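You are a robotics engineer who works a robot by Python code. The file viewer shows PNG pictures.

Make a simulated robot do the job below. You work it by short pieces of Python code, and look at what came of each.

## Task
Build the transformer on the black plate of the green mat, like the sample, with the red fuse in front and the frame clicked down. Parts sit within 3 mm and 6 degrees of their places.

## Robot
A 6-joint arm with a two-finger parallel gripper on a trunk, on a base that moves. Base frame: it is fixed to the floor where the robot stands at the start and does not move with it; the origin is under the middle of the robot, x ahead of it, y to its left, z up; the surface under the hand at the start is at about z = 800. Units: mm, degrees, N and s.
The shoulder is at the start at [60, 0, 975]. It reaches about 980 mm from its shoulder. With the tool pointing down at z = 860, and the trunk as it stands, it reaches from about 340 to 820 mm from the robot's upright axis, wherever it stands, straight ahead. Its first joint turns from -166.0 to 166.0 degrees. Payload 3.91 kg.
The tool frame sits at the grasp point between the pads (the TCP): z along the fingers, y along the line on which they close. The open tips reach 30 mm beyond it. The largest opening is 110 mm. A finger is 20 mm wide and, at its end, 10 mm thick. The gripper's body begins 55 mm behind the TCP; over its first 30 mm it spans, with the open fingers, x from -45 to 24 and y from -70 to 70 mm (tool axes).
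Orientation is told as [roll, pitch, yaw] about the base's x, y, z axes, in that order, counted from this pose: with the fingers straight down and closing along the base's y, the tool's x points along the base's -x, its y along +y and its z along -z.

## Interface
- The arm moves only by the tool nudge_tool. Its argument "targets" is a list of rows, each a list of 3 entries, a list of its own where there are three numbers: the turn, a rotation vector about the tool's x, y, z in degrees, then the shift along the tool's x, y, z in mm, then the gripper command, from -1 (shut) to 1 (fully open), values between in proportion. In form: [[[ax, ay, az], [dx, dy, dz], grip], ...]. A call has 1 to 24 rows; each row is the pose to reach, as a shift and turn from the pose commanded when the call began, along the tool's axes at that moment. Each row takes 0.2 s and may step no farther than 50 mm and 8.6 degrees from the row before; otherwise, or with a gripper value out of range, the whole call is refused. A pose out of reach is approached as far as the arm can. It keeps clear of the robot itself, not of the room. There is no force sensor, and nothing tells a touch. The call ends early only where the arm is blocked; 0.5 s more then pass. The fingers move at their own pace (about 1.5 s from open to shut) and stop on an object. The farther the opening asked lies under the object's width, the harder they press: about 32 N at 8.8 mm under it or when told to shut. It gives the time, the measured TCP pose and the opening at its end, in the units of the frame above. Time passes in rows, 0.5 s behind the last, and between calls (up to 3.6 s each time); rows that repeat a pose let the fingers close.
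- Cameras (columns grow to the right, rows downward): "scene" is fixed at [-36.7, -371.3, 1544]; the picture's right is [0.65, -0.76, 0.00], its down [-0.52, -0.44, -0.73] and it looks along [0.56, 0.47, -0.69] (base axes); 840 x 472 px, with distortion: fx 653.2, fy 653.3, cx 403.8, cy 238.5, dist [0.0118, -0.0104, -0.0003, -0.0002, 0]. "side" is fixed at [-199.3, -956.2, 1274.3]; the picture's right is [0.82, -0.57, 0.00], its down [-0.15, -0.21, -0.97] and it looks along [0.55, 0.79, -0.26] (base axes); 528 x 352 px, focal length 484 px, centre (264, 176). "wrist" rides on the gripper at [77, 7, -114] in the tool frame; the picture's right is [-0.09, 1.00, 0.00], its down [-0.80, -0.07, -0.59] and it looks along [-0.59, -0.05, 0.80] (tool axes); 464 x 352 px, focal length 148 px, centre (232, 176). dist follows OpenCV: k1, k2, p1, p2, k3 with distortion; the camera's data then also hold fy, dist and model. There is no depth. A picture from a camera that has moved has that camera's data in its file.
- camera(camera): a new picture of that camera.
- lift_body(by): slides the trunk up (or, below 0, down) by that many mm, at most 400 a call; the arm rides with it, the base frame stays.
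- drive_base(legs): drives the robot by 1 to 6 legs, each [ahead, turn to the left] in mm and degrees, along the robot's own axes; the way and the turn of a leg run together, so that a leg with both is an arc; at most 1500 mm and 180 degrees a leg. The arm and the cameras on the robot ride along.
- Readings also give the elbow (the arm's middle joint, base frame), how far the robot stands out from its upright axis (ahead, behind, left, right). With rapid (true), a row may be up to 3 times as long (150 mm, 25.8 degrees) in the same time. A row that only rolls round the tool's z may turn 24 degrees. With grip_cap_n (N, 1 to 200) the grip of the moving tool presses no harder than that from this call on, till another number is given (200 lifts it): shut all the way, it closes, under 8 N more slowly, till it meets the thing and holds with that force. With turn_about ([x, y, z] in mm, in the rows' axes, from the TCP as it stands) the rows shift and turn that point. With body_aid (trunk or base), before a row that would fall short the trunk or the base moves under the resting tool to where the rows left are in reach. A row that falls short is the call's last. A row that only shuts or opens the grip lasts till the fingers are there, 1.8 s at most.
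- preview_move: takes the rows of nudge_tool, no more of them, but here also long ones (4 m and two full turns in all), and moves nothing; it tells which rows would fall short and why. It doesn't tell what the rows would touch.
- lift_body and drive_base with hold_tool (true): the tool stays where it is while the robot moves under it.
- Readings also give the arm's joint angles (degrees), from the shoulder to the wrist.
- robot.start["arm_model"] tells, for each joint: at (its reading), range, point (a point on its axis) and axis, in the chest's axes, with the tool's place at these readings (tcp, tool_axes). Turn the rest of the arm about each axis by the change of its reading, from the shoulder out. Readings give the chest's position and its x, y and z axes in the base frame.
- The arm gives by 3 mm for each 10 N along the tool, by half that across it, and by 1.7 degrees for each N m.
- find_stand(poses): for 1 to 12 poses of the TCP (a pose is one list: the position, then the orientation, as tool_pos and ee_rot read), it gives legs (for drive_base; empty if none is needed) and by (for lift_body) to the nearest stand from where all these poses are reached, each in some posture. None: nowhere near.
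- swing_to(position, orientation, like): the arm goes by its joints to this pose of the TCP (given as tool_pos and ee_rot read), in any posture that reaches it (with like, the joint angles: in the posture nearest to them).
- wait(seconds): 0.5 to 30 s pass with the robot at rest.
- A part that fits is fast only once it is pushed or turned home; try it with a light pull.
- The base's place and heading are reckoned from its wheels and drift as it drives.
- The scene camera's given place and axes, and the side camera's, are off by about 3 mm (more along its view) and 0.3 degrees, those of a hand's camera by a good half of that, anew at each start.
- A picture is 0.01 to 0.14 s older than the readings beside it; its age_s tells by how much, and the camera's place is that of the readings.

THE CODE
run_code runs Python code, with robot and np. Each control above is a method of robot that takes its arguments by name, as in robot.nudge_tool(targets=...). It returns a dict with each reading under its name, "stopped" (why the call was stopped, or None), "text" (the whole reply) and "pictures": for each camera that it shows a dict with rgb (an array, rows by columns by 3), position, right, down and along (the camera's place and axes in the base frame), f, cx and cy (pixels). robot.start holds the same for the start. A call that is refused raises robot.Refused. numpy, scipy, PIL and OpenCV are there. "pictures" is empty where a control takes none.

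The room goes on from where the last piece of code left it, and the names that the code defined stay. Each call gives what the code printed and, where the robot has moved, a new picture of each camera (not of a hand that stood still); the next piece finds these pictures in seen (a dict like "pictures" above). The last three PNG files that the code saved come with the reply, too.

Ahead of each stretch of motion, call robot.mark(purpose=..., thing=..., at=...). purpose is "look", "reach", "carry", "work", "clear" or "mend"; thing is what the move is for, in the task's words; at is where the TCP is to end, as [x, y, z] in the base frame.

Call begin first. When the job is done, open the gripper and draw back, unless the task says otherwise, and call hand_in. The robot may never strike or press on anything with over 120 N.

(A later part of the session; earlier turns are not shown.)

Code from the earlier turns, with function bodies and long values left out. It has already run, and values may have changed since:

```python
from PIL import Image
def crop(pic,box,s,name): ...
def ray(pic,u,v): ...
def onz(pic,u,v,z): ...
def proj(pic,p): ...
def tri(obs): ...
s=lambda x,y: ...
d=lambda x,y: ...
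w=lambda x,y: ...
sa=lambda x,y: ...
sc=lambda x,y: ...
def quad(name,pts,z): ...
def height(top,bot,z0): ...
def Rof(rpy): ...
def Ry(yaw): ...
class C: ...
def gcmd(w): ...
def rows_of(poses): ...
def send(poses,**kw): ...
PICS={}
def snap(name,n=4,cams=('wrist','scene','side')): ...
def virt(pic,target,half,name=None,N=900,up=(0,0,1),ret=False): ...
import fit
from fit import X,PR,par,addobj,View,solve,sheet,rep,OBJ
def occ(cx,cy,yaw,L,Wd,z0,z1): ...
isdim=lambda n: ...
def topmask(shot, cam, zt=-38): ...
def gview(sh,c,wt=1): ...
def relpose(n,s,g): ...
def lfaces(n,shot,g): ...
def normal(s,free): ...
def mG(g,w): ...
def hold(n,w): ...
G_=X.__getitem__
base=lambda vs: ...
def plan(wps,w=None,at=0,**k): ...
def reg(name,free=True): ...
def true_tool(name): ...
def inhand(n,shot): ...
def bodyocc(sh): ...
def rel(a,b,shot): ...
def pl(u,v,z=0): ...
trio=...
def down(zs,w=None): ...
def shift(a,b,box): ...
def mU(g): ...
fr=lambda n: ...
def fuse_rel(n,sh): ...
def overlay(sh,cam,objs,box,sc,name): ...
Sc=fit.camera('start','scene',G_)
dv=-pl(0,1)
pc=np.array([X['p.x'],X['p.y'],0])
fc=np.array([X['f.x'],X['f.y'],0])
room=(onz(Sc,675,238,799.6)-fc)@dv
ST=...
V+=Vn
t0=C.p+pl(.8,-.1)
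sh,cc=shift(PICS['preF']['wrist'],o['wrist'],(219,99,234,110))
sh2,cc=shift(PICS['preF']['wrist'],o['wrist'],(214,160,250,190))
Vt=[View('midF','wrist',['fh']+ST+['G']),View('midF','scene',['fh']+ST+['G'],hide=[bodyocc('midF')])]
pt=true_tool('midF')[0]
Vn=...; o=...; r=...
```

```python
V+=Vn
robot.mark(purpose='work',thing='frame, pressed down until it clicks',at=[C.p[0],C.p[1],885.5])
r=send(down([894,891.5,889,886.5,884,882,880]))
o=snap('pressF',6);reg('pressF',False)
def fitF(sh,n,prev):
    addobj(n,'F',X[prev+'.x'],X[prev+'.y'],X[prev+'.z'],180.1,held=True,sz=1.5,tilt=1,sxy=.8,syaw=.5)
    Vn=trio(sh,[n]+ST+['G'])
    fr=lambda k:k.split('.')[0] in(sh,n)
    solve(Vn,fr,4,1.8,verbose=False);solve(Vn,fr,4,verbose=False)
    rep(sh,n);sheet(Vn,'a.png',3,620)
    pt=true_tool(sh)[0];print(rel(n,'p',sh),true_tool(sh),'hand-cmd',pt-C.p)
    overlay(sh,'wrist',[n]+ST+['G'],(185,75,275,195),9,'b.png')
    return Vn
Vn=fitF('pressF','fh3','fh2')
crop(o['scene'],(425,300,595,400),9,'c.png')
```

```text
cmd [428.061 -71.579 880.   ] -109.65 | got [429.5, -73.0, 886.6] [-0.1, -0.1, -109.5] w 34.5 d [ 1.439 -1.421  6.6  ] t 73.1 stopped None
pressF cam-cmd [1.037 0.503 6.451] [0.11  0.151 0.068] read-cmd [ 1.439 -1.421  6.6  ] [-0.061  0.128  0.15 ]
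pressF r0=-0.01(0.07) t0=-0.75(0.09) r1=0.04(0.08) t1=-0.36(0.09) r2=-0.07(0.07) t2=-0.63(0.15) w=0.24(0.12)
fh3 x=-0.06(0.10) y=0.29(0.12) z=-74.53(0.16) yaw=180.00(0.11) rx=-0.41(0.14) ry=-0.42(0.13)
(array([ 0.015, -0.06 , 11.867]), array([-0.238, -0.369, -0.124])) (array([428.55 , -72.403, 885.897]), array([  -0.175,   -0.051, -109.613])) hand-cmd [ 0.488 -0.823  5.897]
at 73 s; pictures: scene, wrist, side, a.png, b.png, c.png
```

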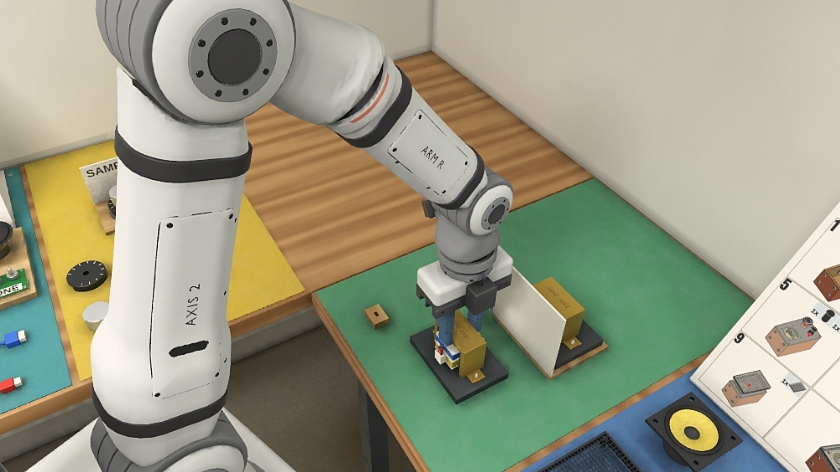

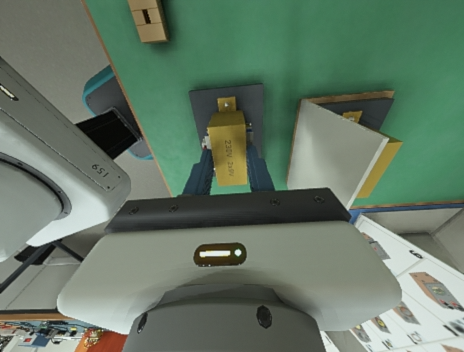

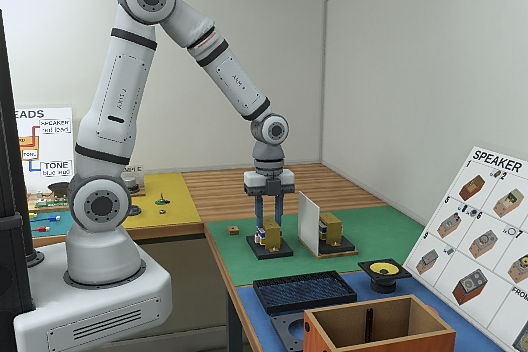

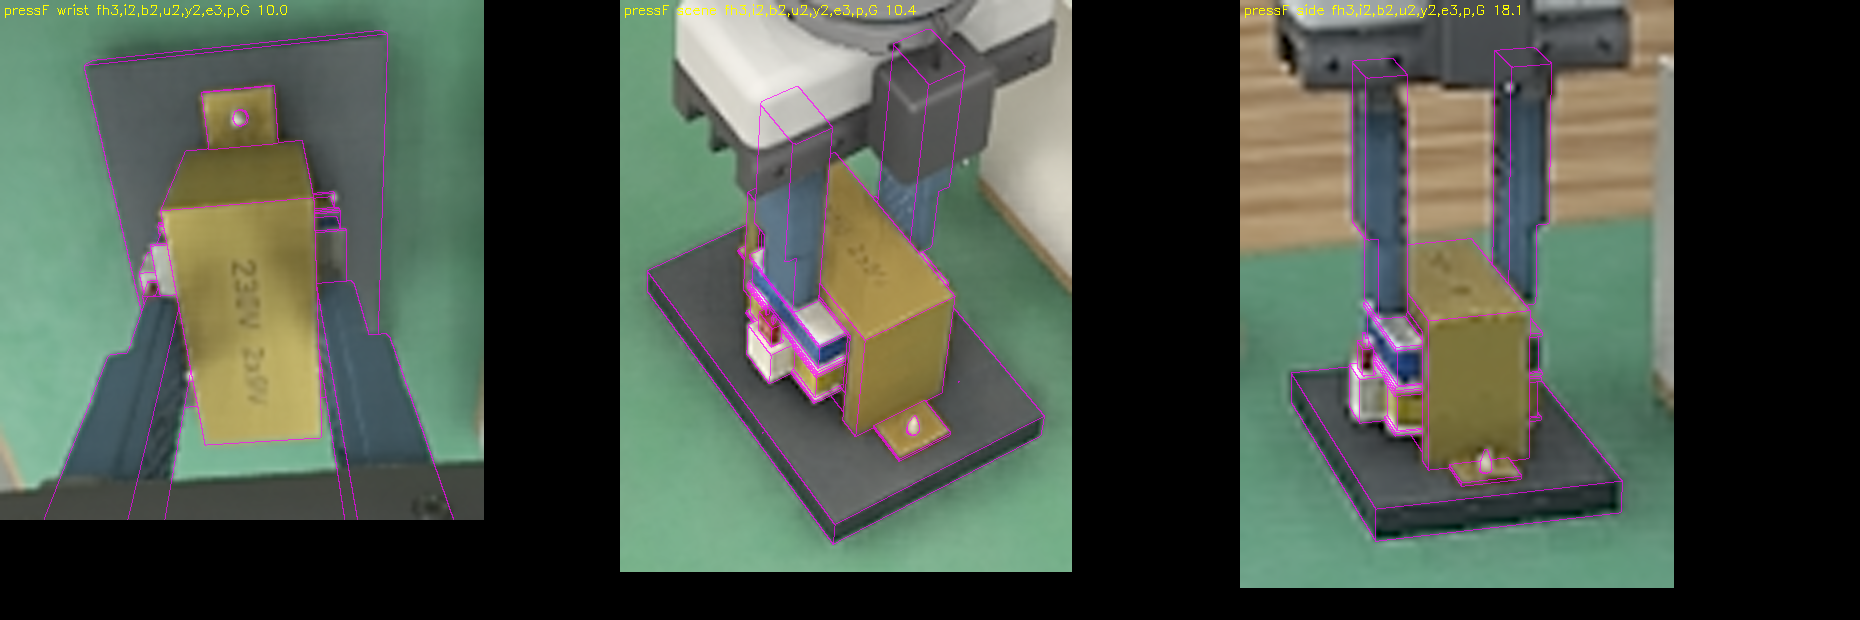

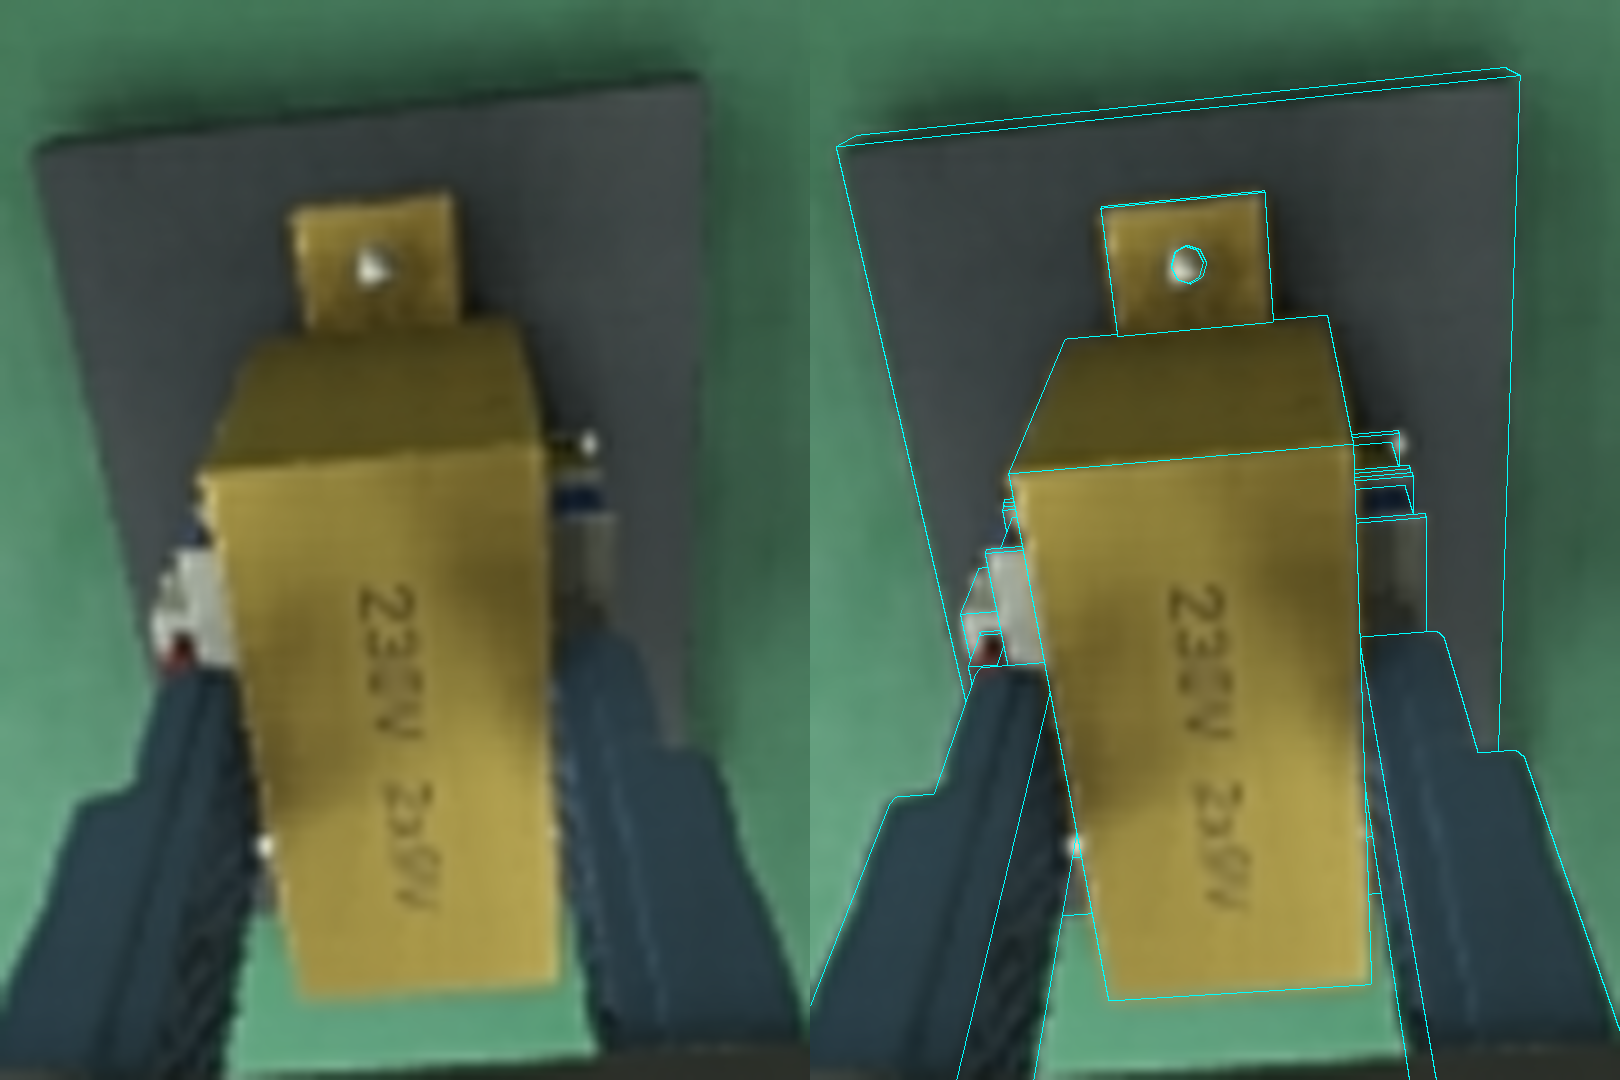

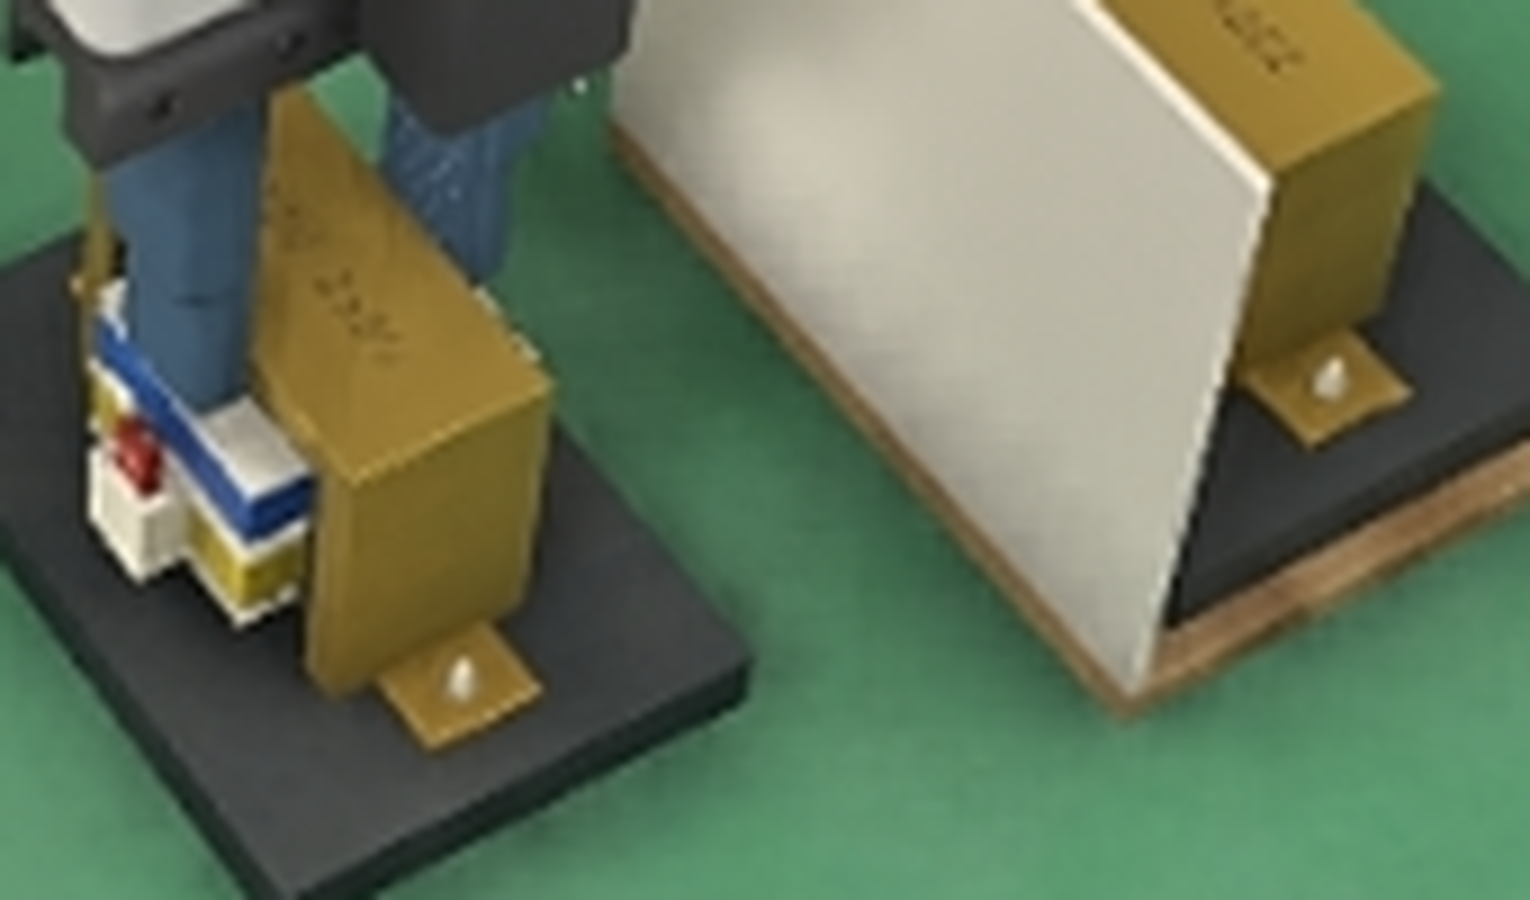

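```python
robot.mark(purpose='work',thing='frame, light pull to check the click',at=[C.p[0],C.p[1],886])
r=send(down([883,886,887.5,888.6]))
o=snap('pullF',6);reg('pullF',False)
Vn=fitF('pullF','fh4','fh3')
```

```text
cmd [428.061 -71.579 888.6  ] -109.65 | got [429.5, -73.0, 886.6] [-0.1, -0.1, -109.5] w 34.5 d [ 1.439 -1.421 -2.   ] t 74.1 stopped None
pullF cam-cmd [ 1.038  0.51  -2.154] [0.114 0.151 0.069] read-cmd [ 1.439 -1.421 -2.   ] [-0.061  0.128  0.15 ]
pullF r0=-0.01(0.07) t0=-0.77(0.09) r1=0.04(0.08) t1=-0.37(0.09) r2=-0.08(0.07) t2=-0.61(0.15) w=0.25(0.12)
fh4 x=-0.04(0.11) y=0.31(0.12) z=-74.54(0.16) yaw=180.02(0.11) rx=-0.41(0.14) ry=-0.40(0.13)
(array([ 0.003, -0.058, 11.871]), array([-0.241, -0.359, -0.116])) (array([428.532, -72.4  , 885.912]), array([  -0.173,   -0.042, -109.618])) hand-cmd [ 0.471 -0.821 -2.688]
at 74 s; pictures: scene, wrist, side, a.png, b.png
```

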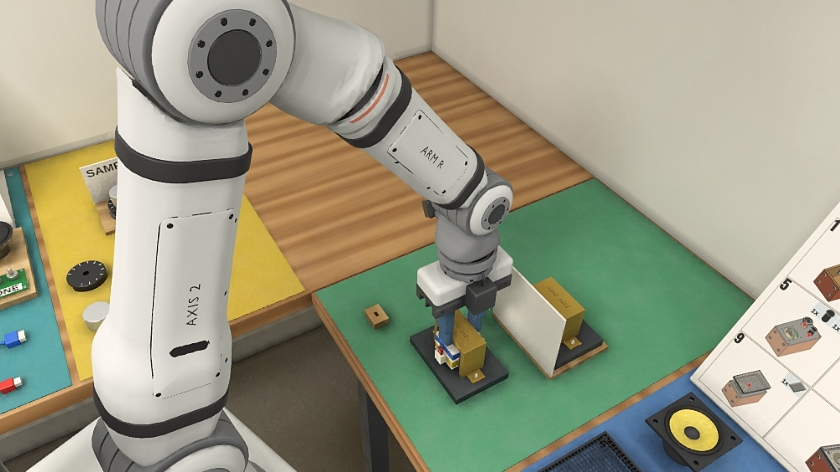

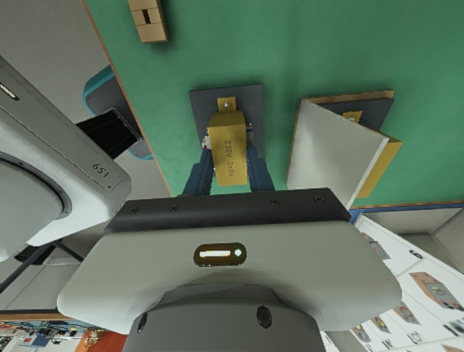

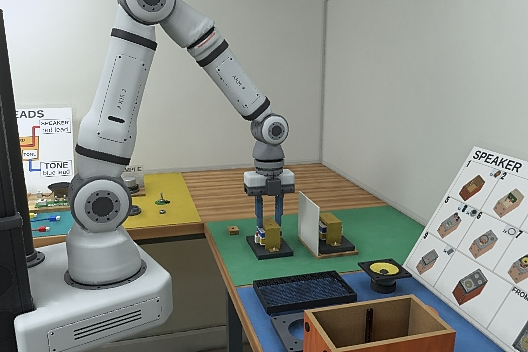

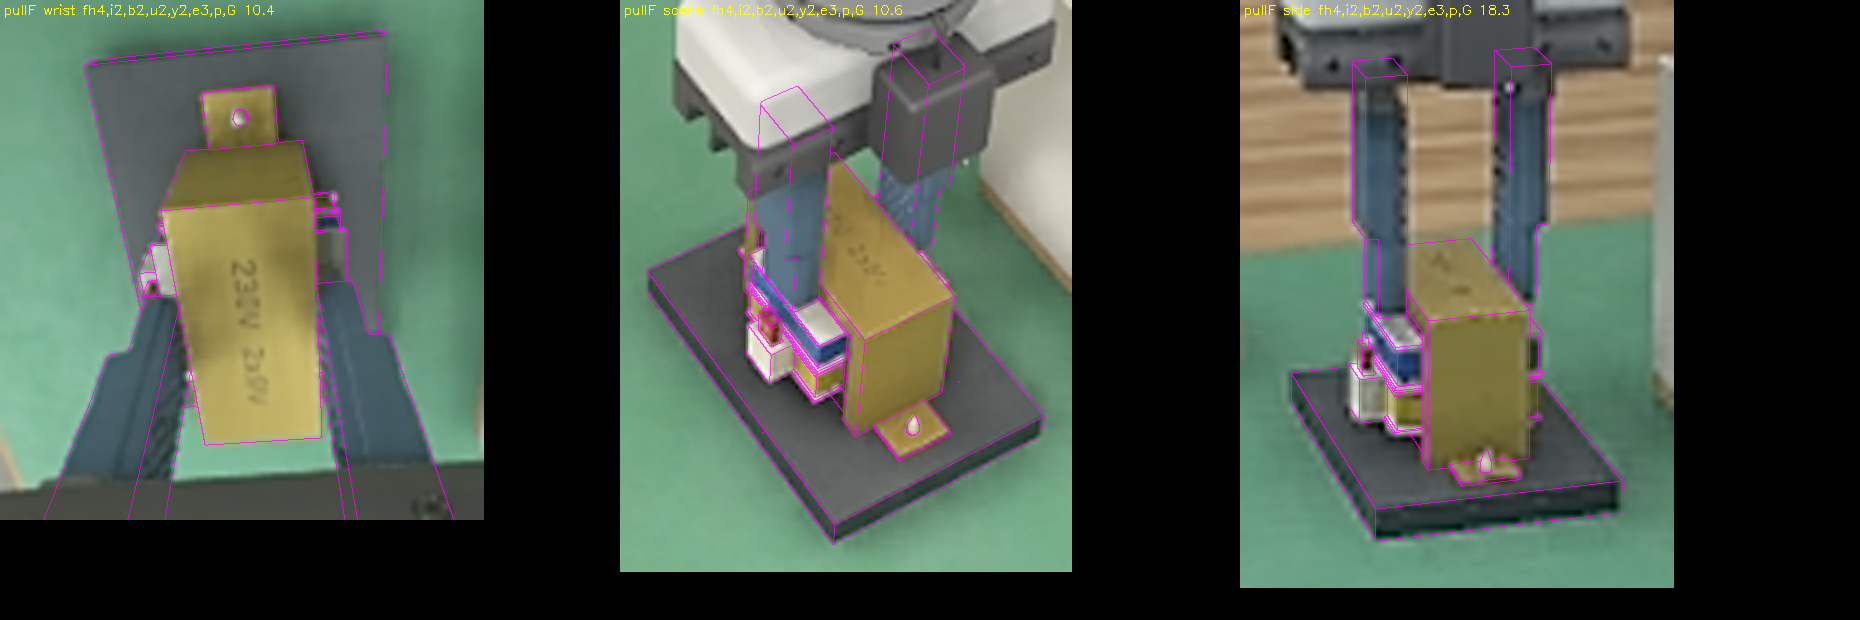

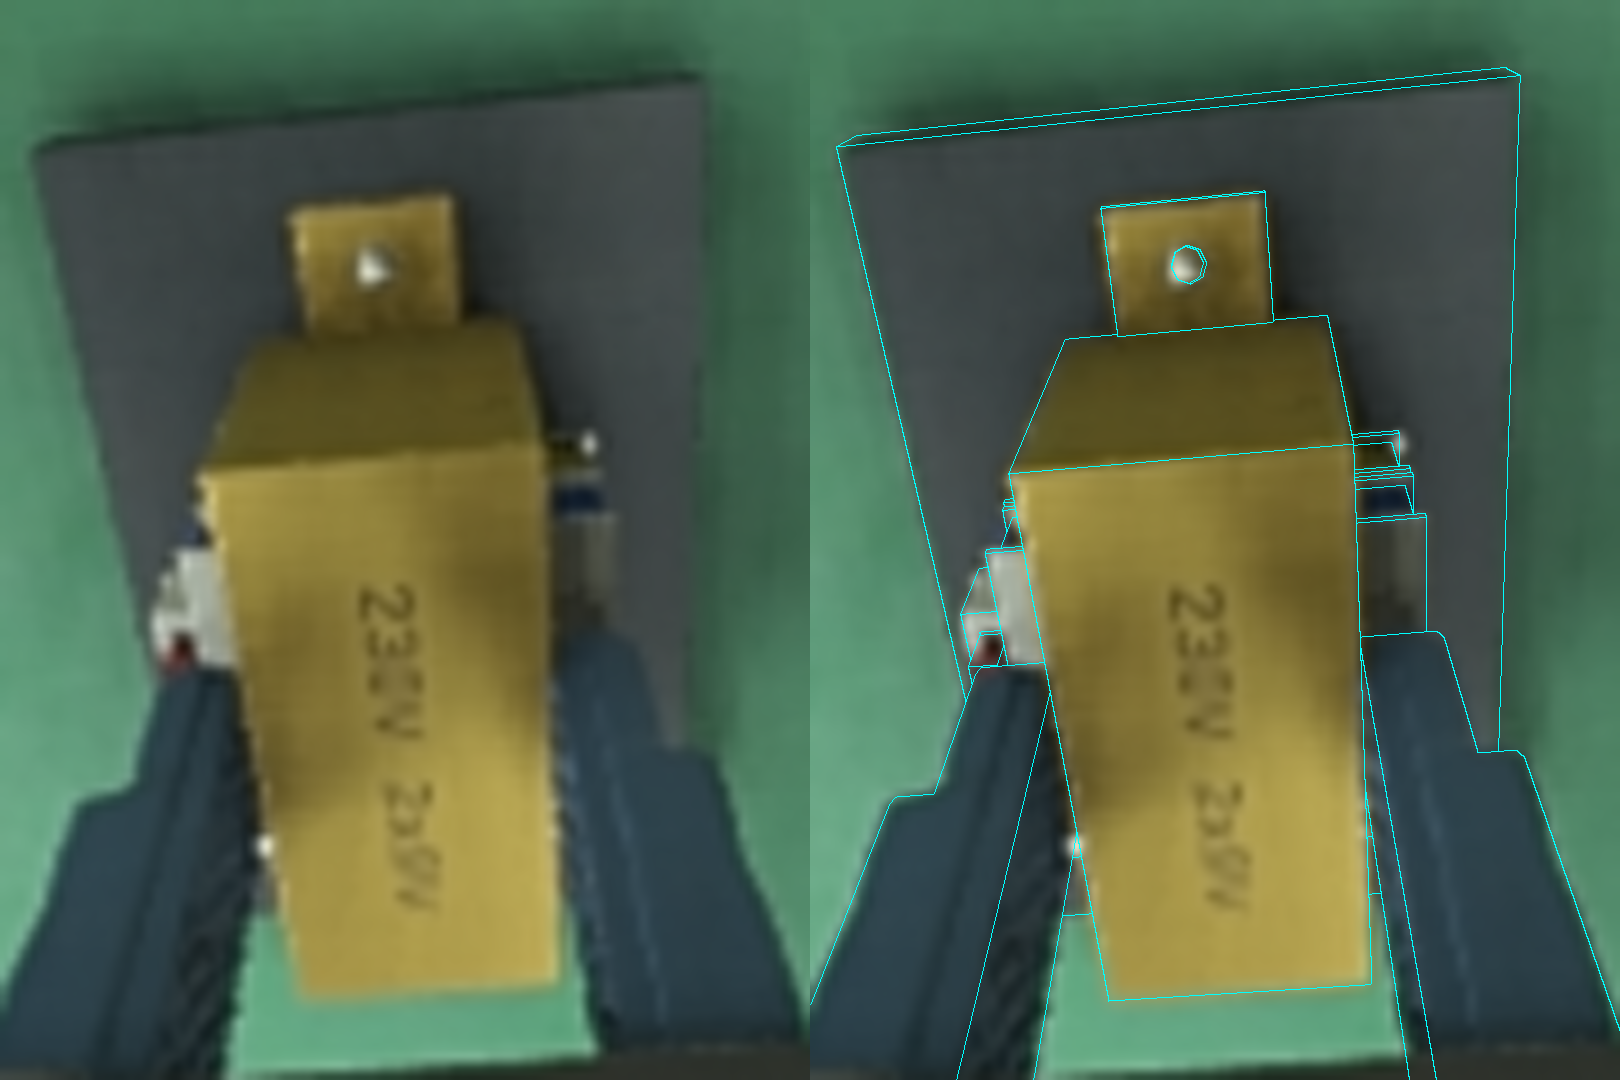

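```python
robot.mark(purpose='clear',thing='frame of the finished transformer',at=[420,-55,1020])
r=send([(np.array([C.p[0],C.p[1],886.5]),C.yaw,34.5-9),(np.array([C.p[0],C.p[1],886.5]),C.yaw,56.)][1:] if 0 else hold(1,56.))
ps=plan([((C.p[0],C.p[1],960),C.yaw),((420,-55,1020),C.yaw)],w=110,at=4,v=35,blend=30,acc=.3)
r=send(ps)
o=snap('end',6);reg('end')
addobj('f2','F',X['p.x'],X['p.y'],11.9,70.5,sz=2,sxy=2,syaw=2)
for n in('u2','b2','y2'):
    addobj(n+'e',OBJ[n]['kind'],X[n+'.x'],X[n+'.y'],X[n+'.z'],X[n+'.yaw'],sz=1,sxy=1,syaw=2)
EN=['f2','i2','b2e','u2e','y2e','e3','p']
Vn=[View('end','wrist',EN,hide=['G']),View('end','scene',EN,hide=['G',bodyocc('end')]),View('end','side',EN,wt=.6)]
fr=lambda k:k.split('.')[0] in('end','f2','b2e','u2e','y2e')
solve(Vn,fr,3,1.6,verbose=False);solve(Vn,fr,3,verbose=False)
for n in EN[:-1]: print(n,*rel(n,'p','end'))
crop(o['scene'],(355,255,680,410),5,'a.png');crop(o['side'],(220,180,370,265),10,'b.png')
df=np.abs(o['scene']['rgb']-PICS['gripE']['scene']['rgb']).max(2)
Image.fromarray(np.clip(df*3,0,255).astype(np.uint8)).resize((1260,708)).save('c.png')
```

```text
cmd [428.061 -71.579 888.6  ] -109.65 | got [429.8, -71.1, 888.5] [-0.1, -0.1, -109.5] w 56.2 d [ 1.739  0.479 -0.1  ] t 74.9 stopped None
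cmd [ 420.  -55. 1020.] -109.65 | got [419.2, -55.4, 1020.0] [0.3, -0.1, -109.6] w 109.6 d [-0.8 -0.4  0. ] t 76.9 stopped None
end cam-cmd [-0.51  -1.314 -1.064] [-0.044 -0.212  0.123] read-cmd [-0.8 -0.4  0. ] [-0.195 -0.249  0.05 ]
f2 [-0.306  0.103 11.819] [ 0.     0.    -0.154]
i2 [ 0.385  0.264 51.729] [ 0.    0.   -0.32]
b2e [ 0.144 -0.486 34.962] [ 0.     0.    -0.129]
u2e [ 0.562 29.346 43.515] [ 0.     0.    -1.958]
y2e [-0.033 -0.588 18.981] [ 0.     0.    -0.439]
e3 [-0.371 -0.362  7.582] [ 0.     0.    -0.201]
at 77 s; pictures: scene, wrist, side, a.png, b.png, c.png
```

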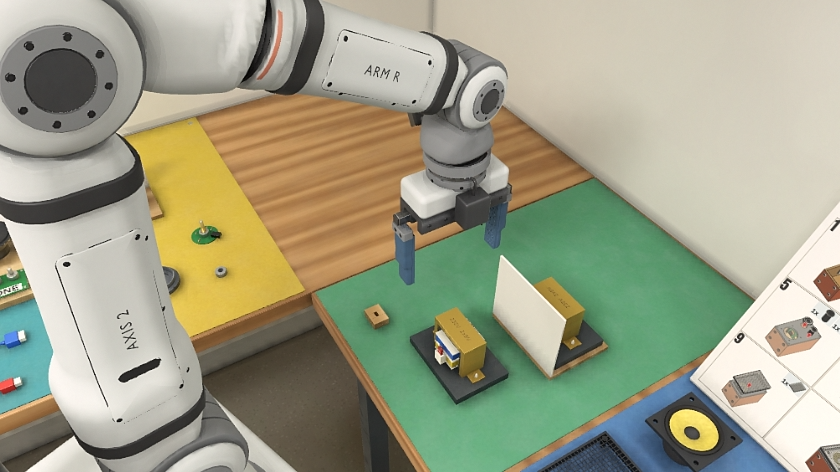

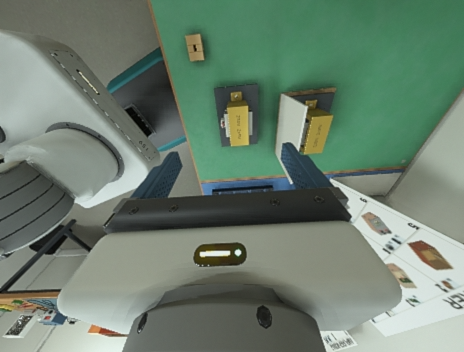

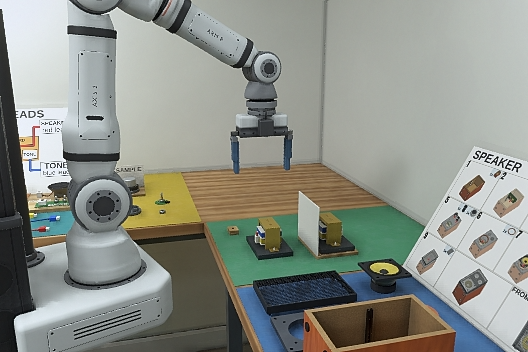

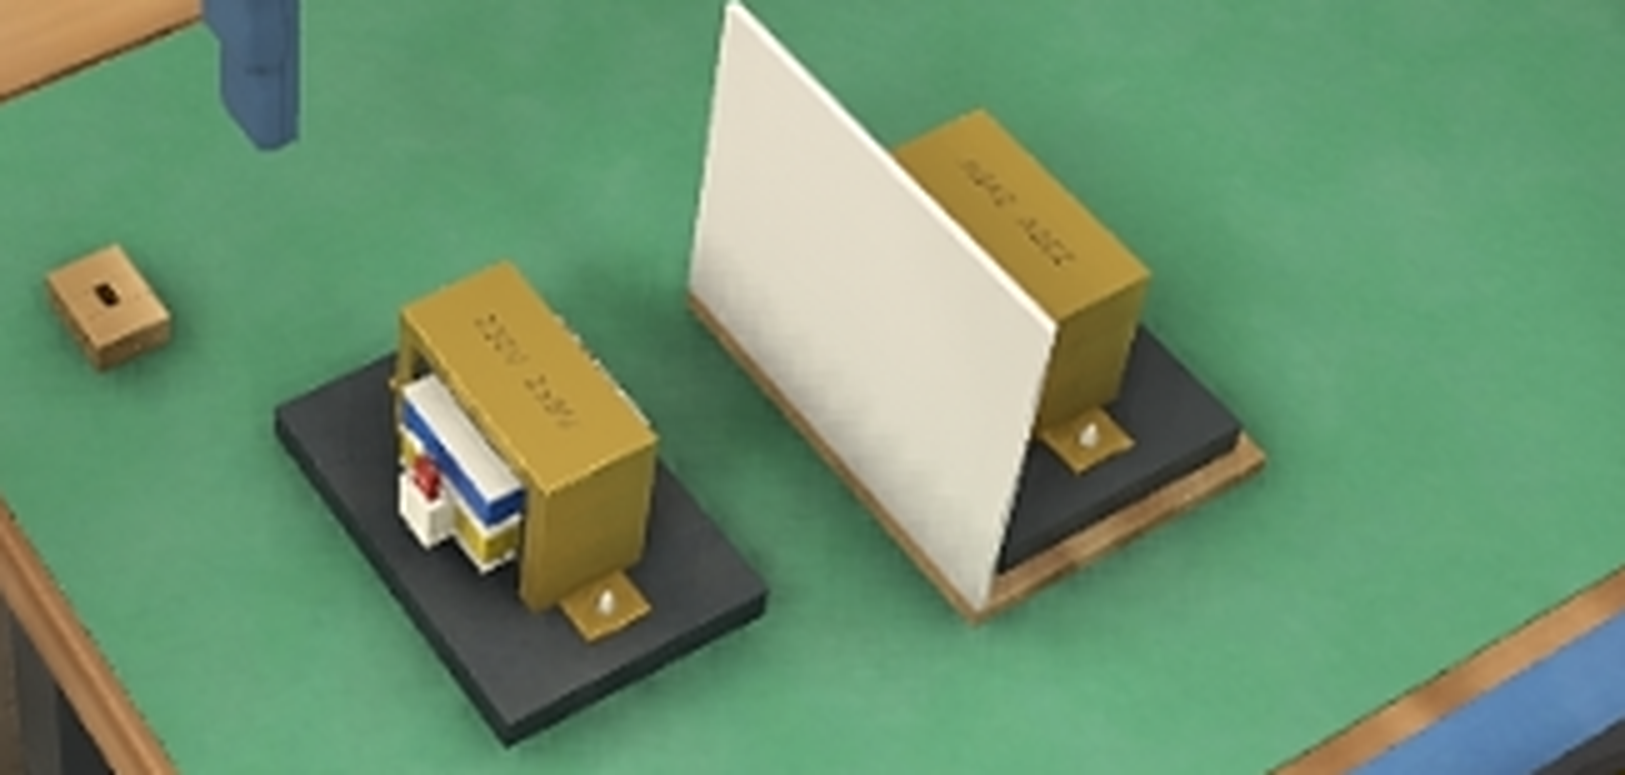

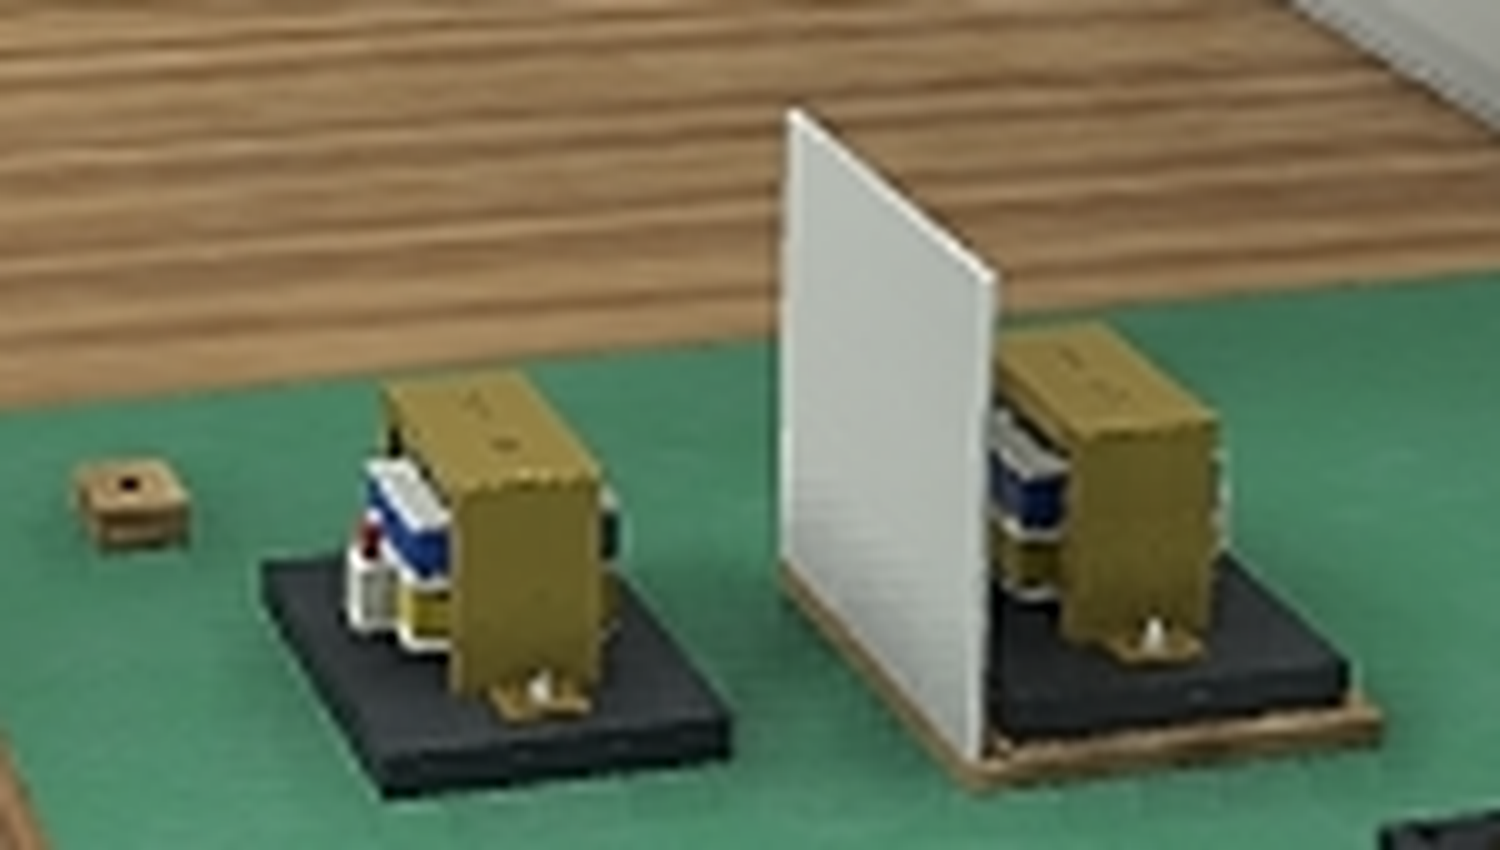

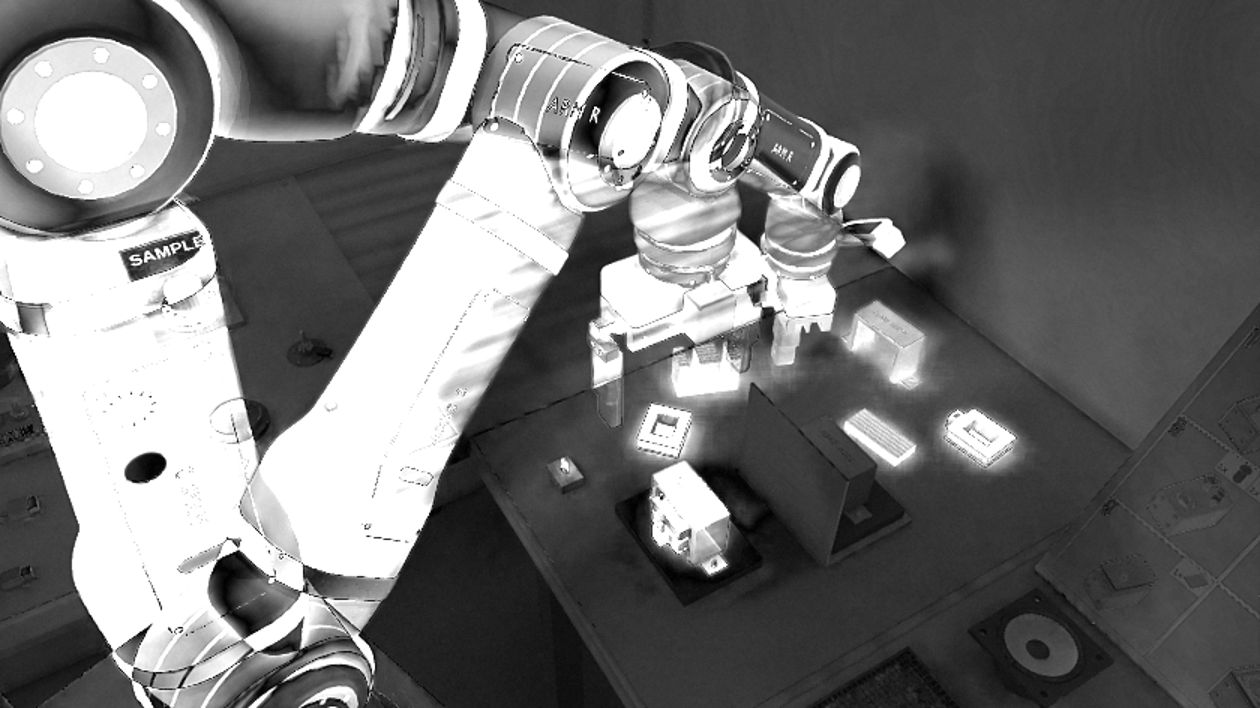

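Request:
hand_in()

```text
Handed in.
```

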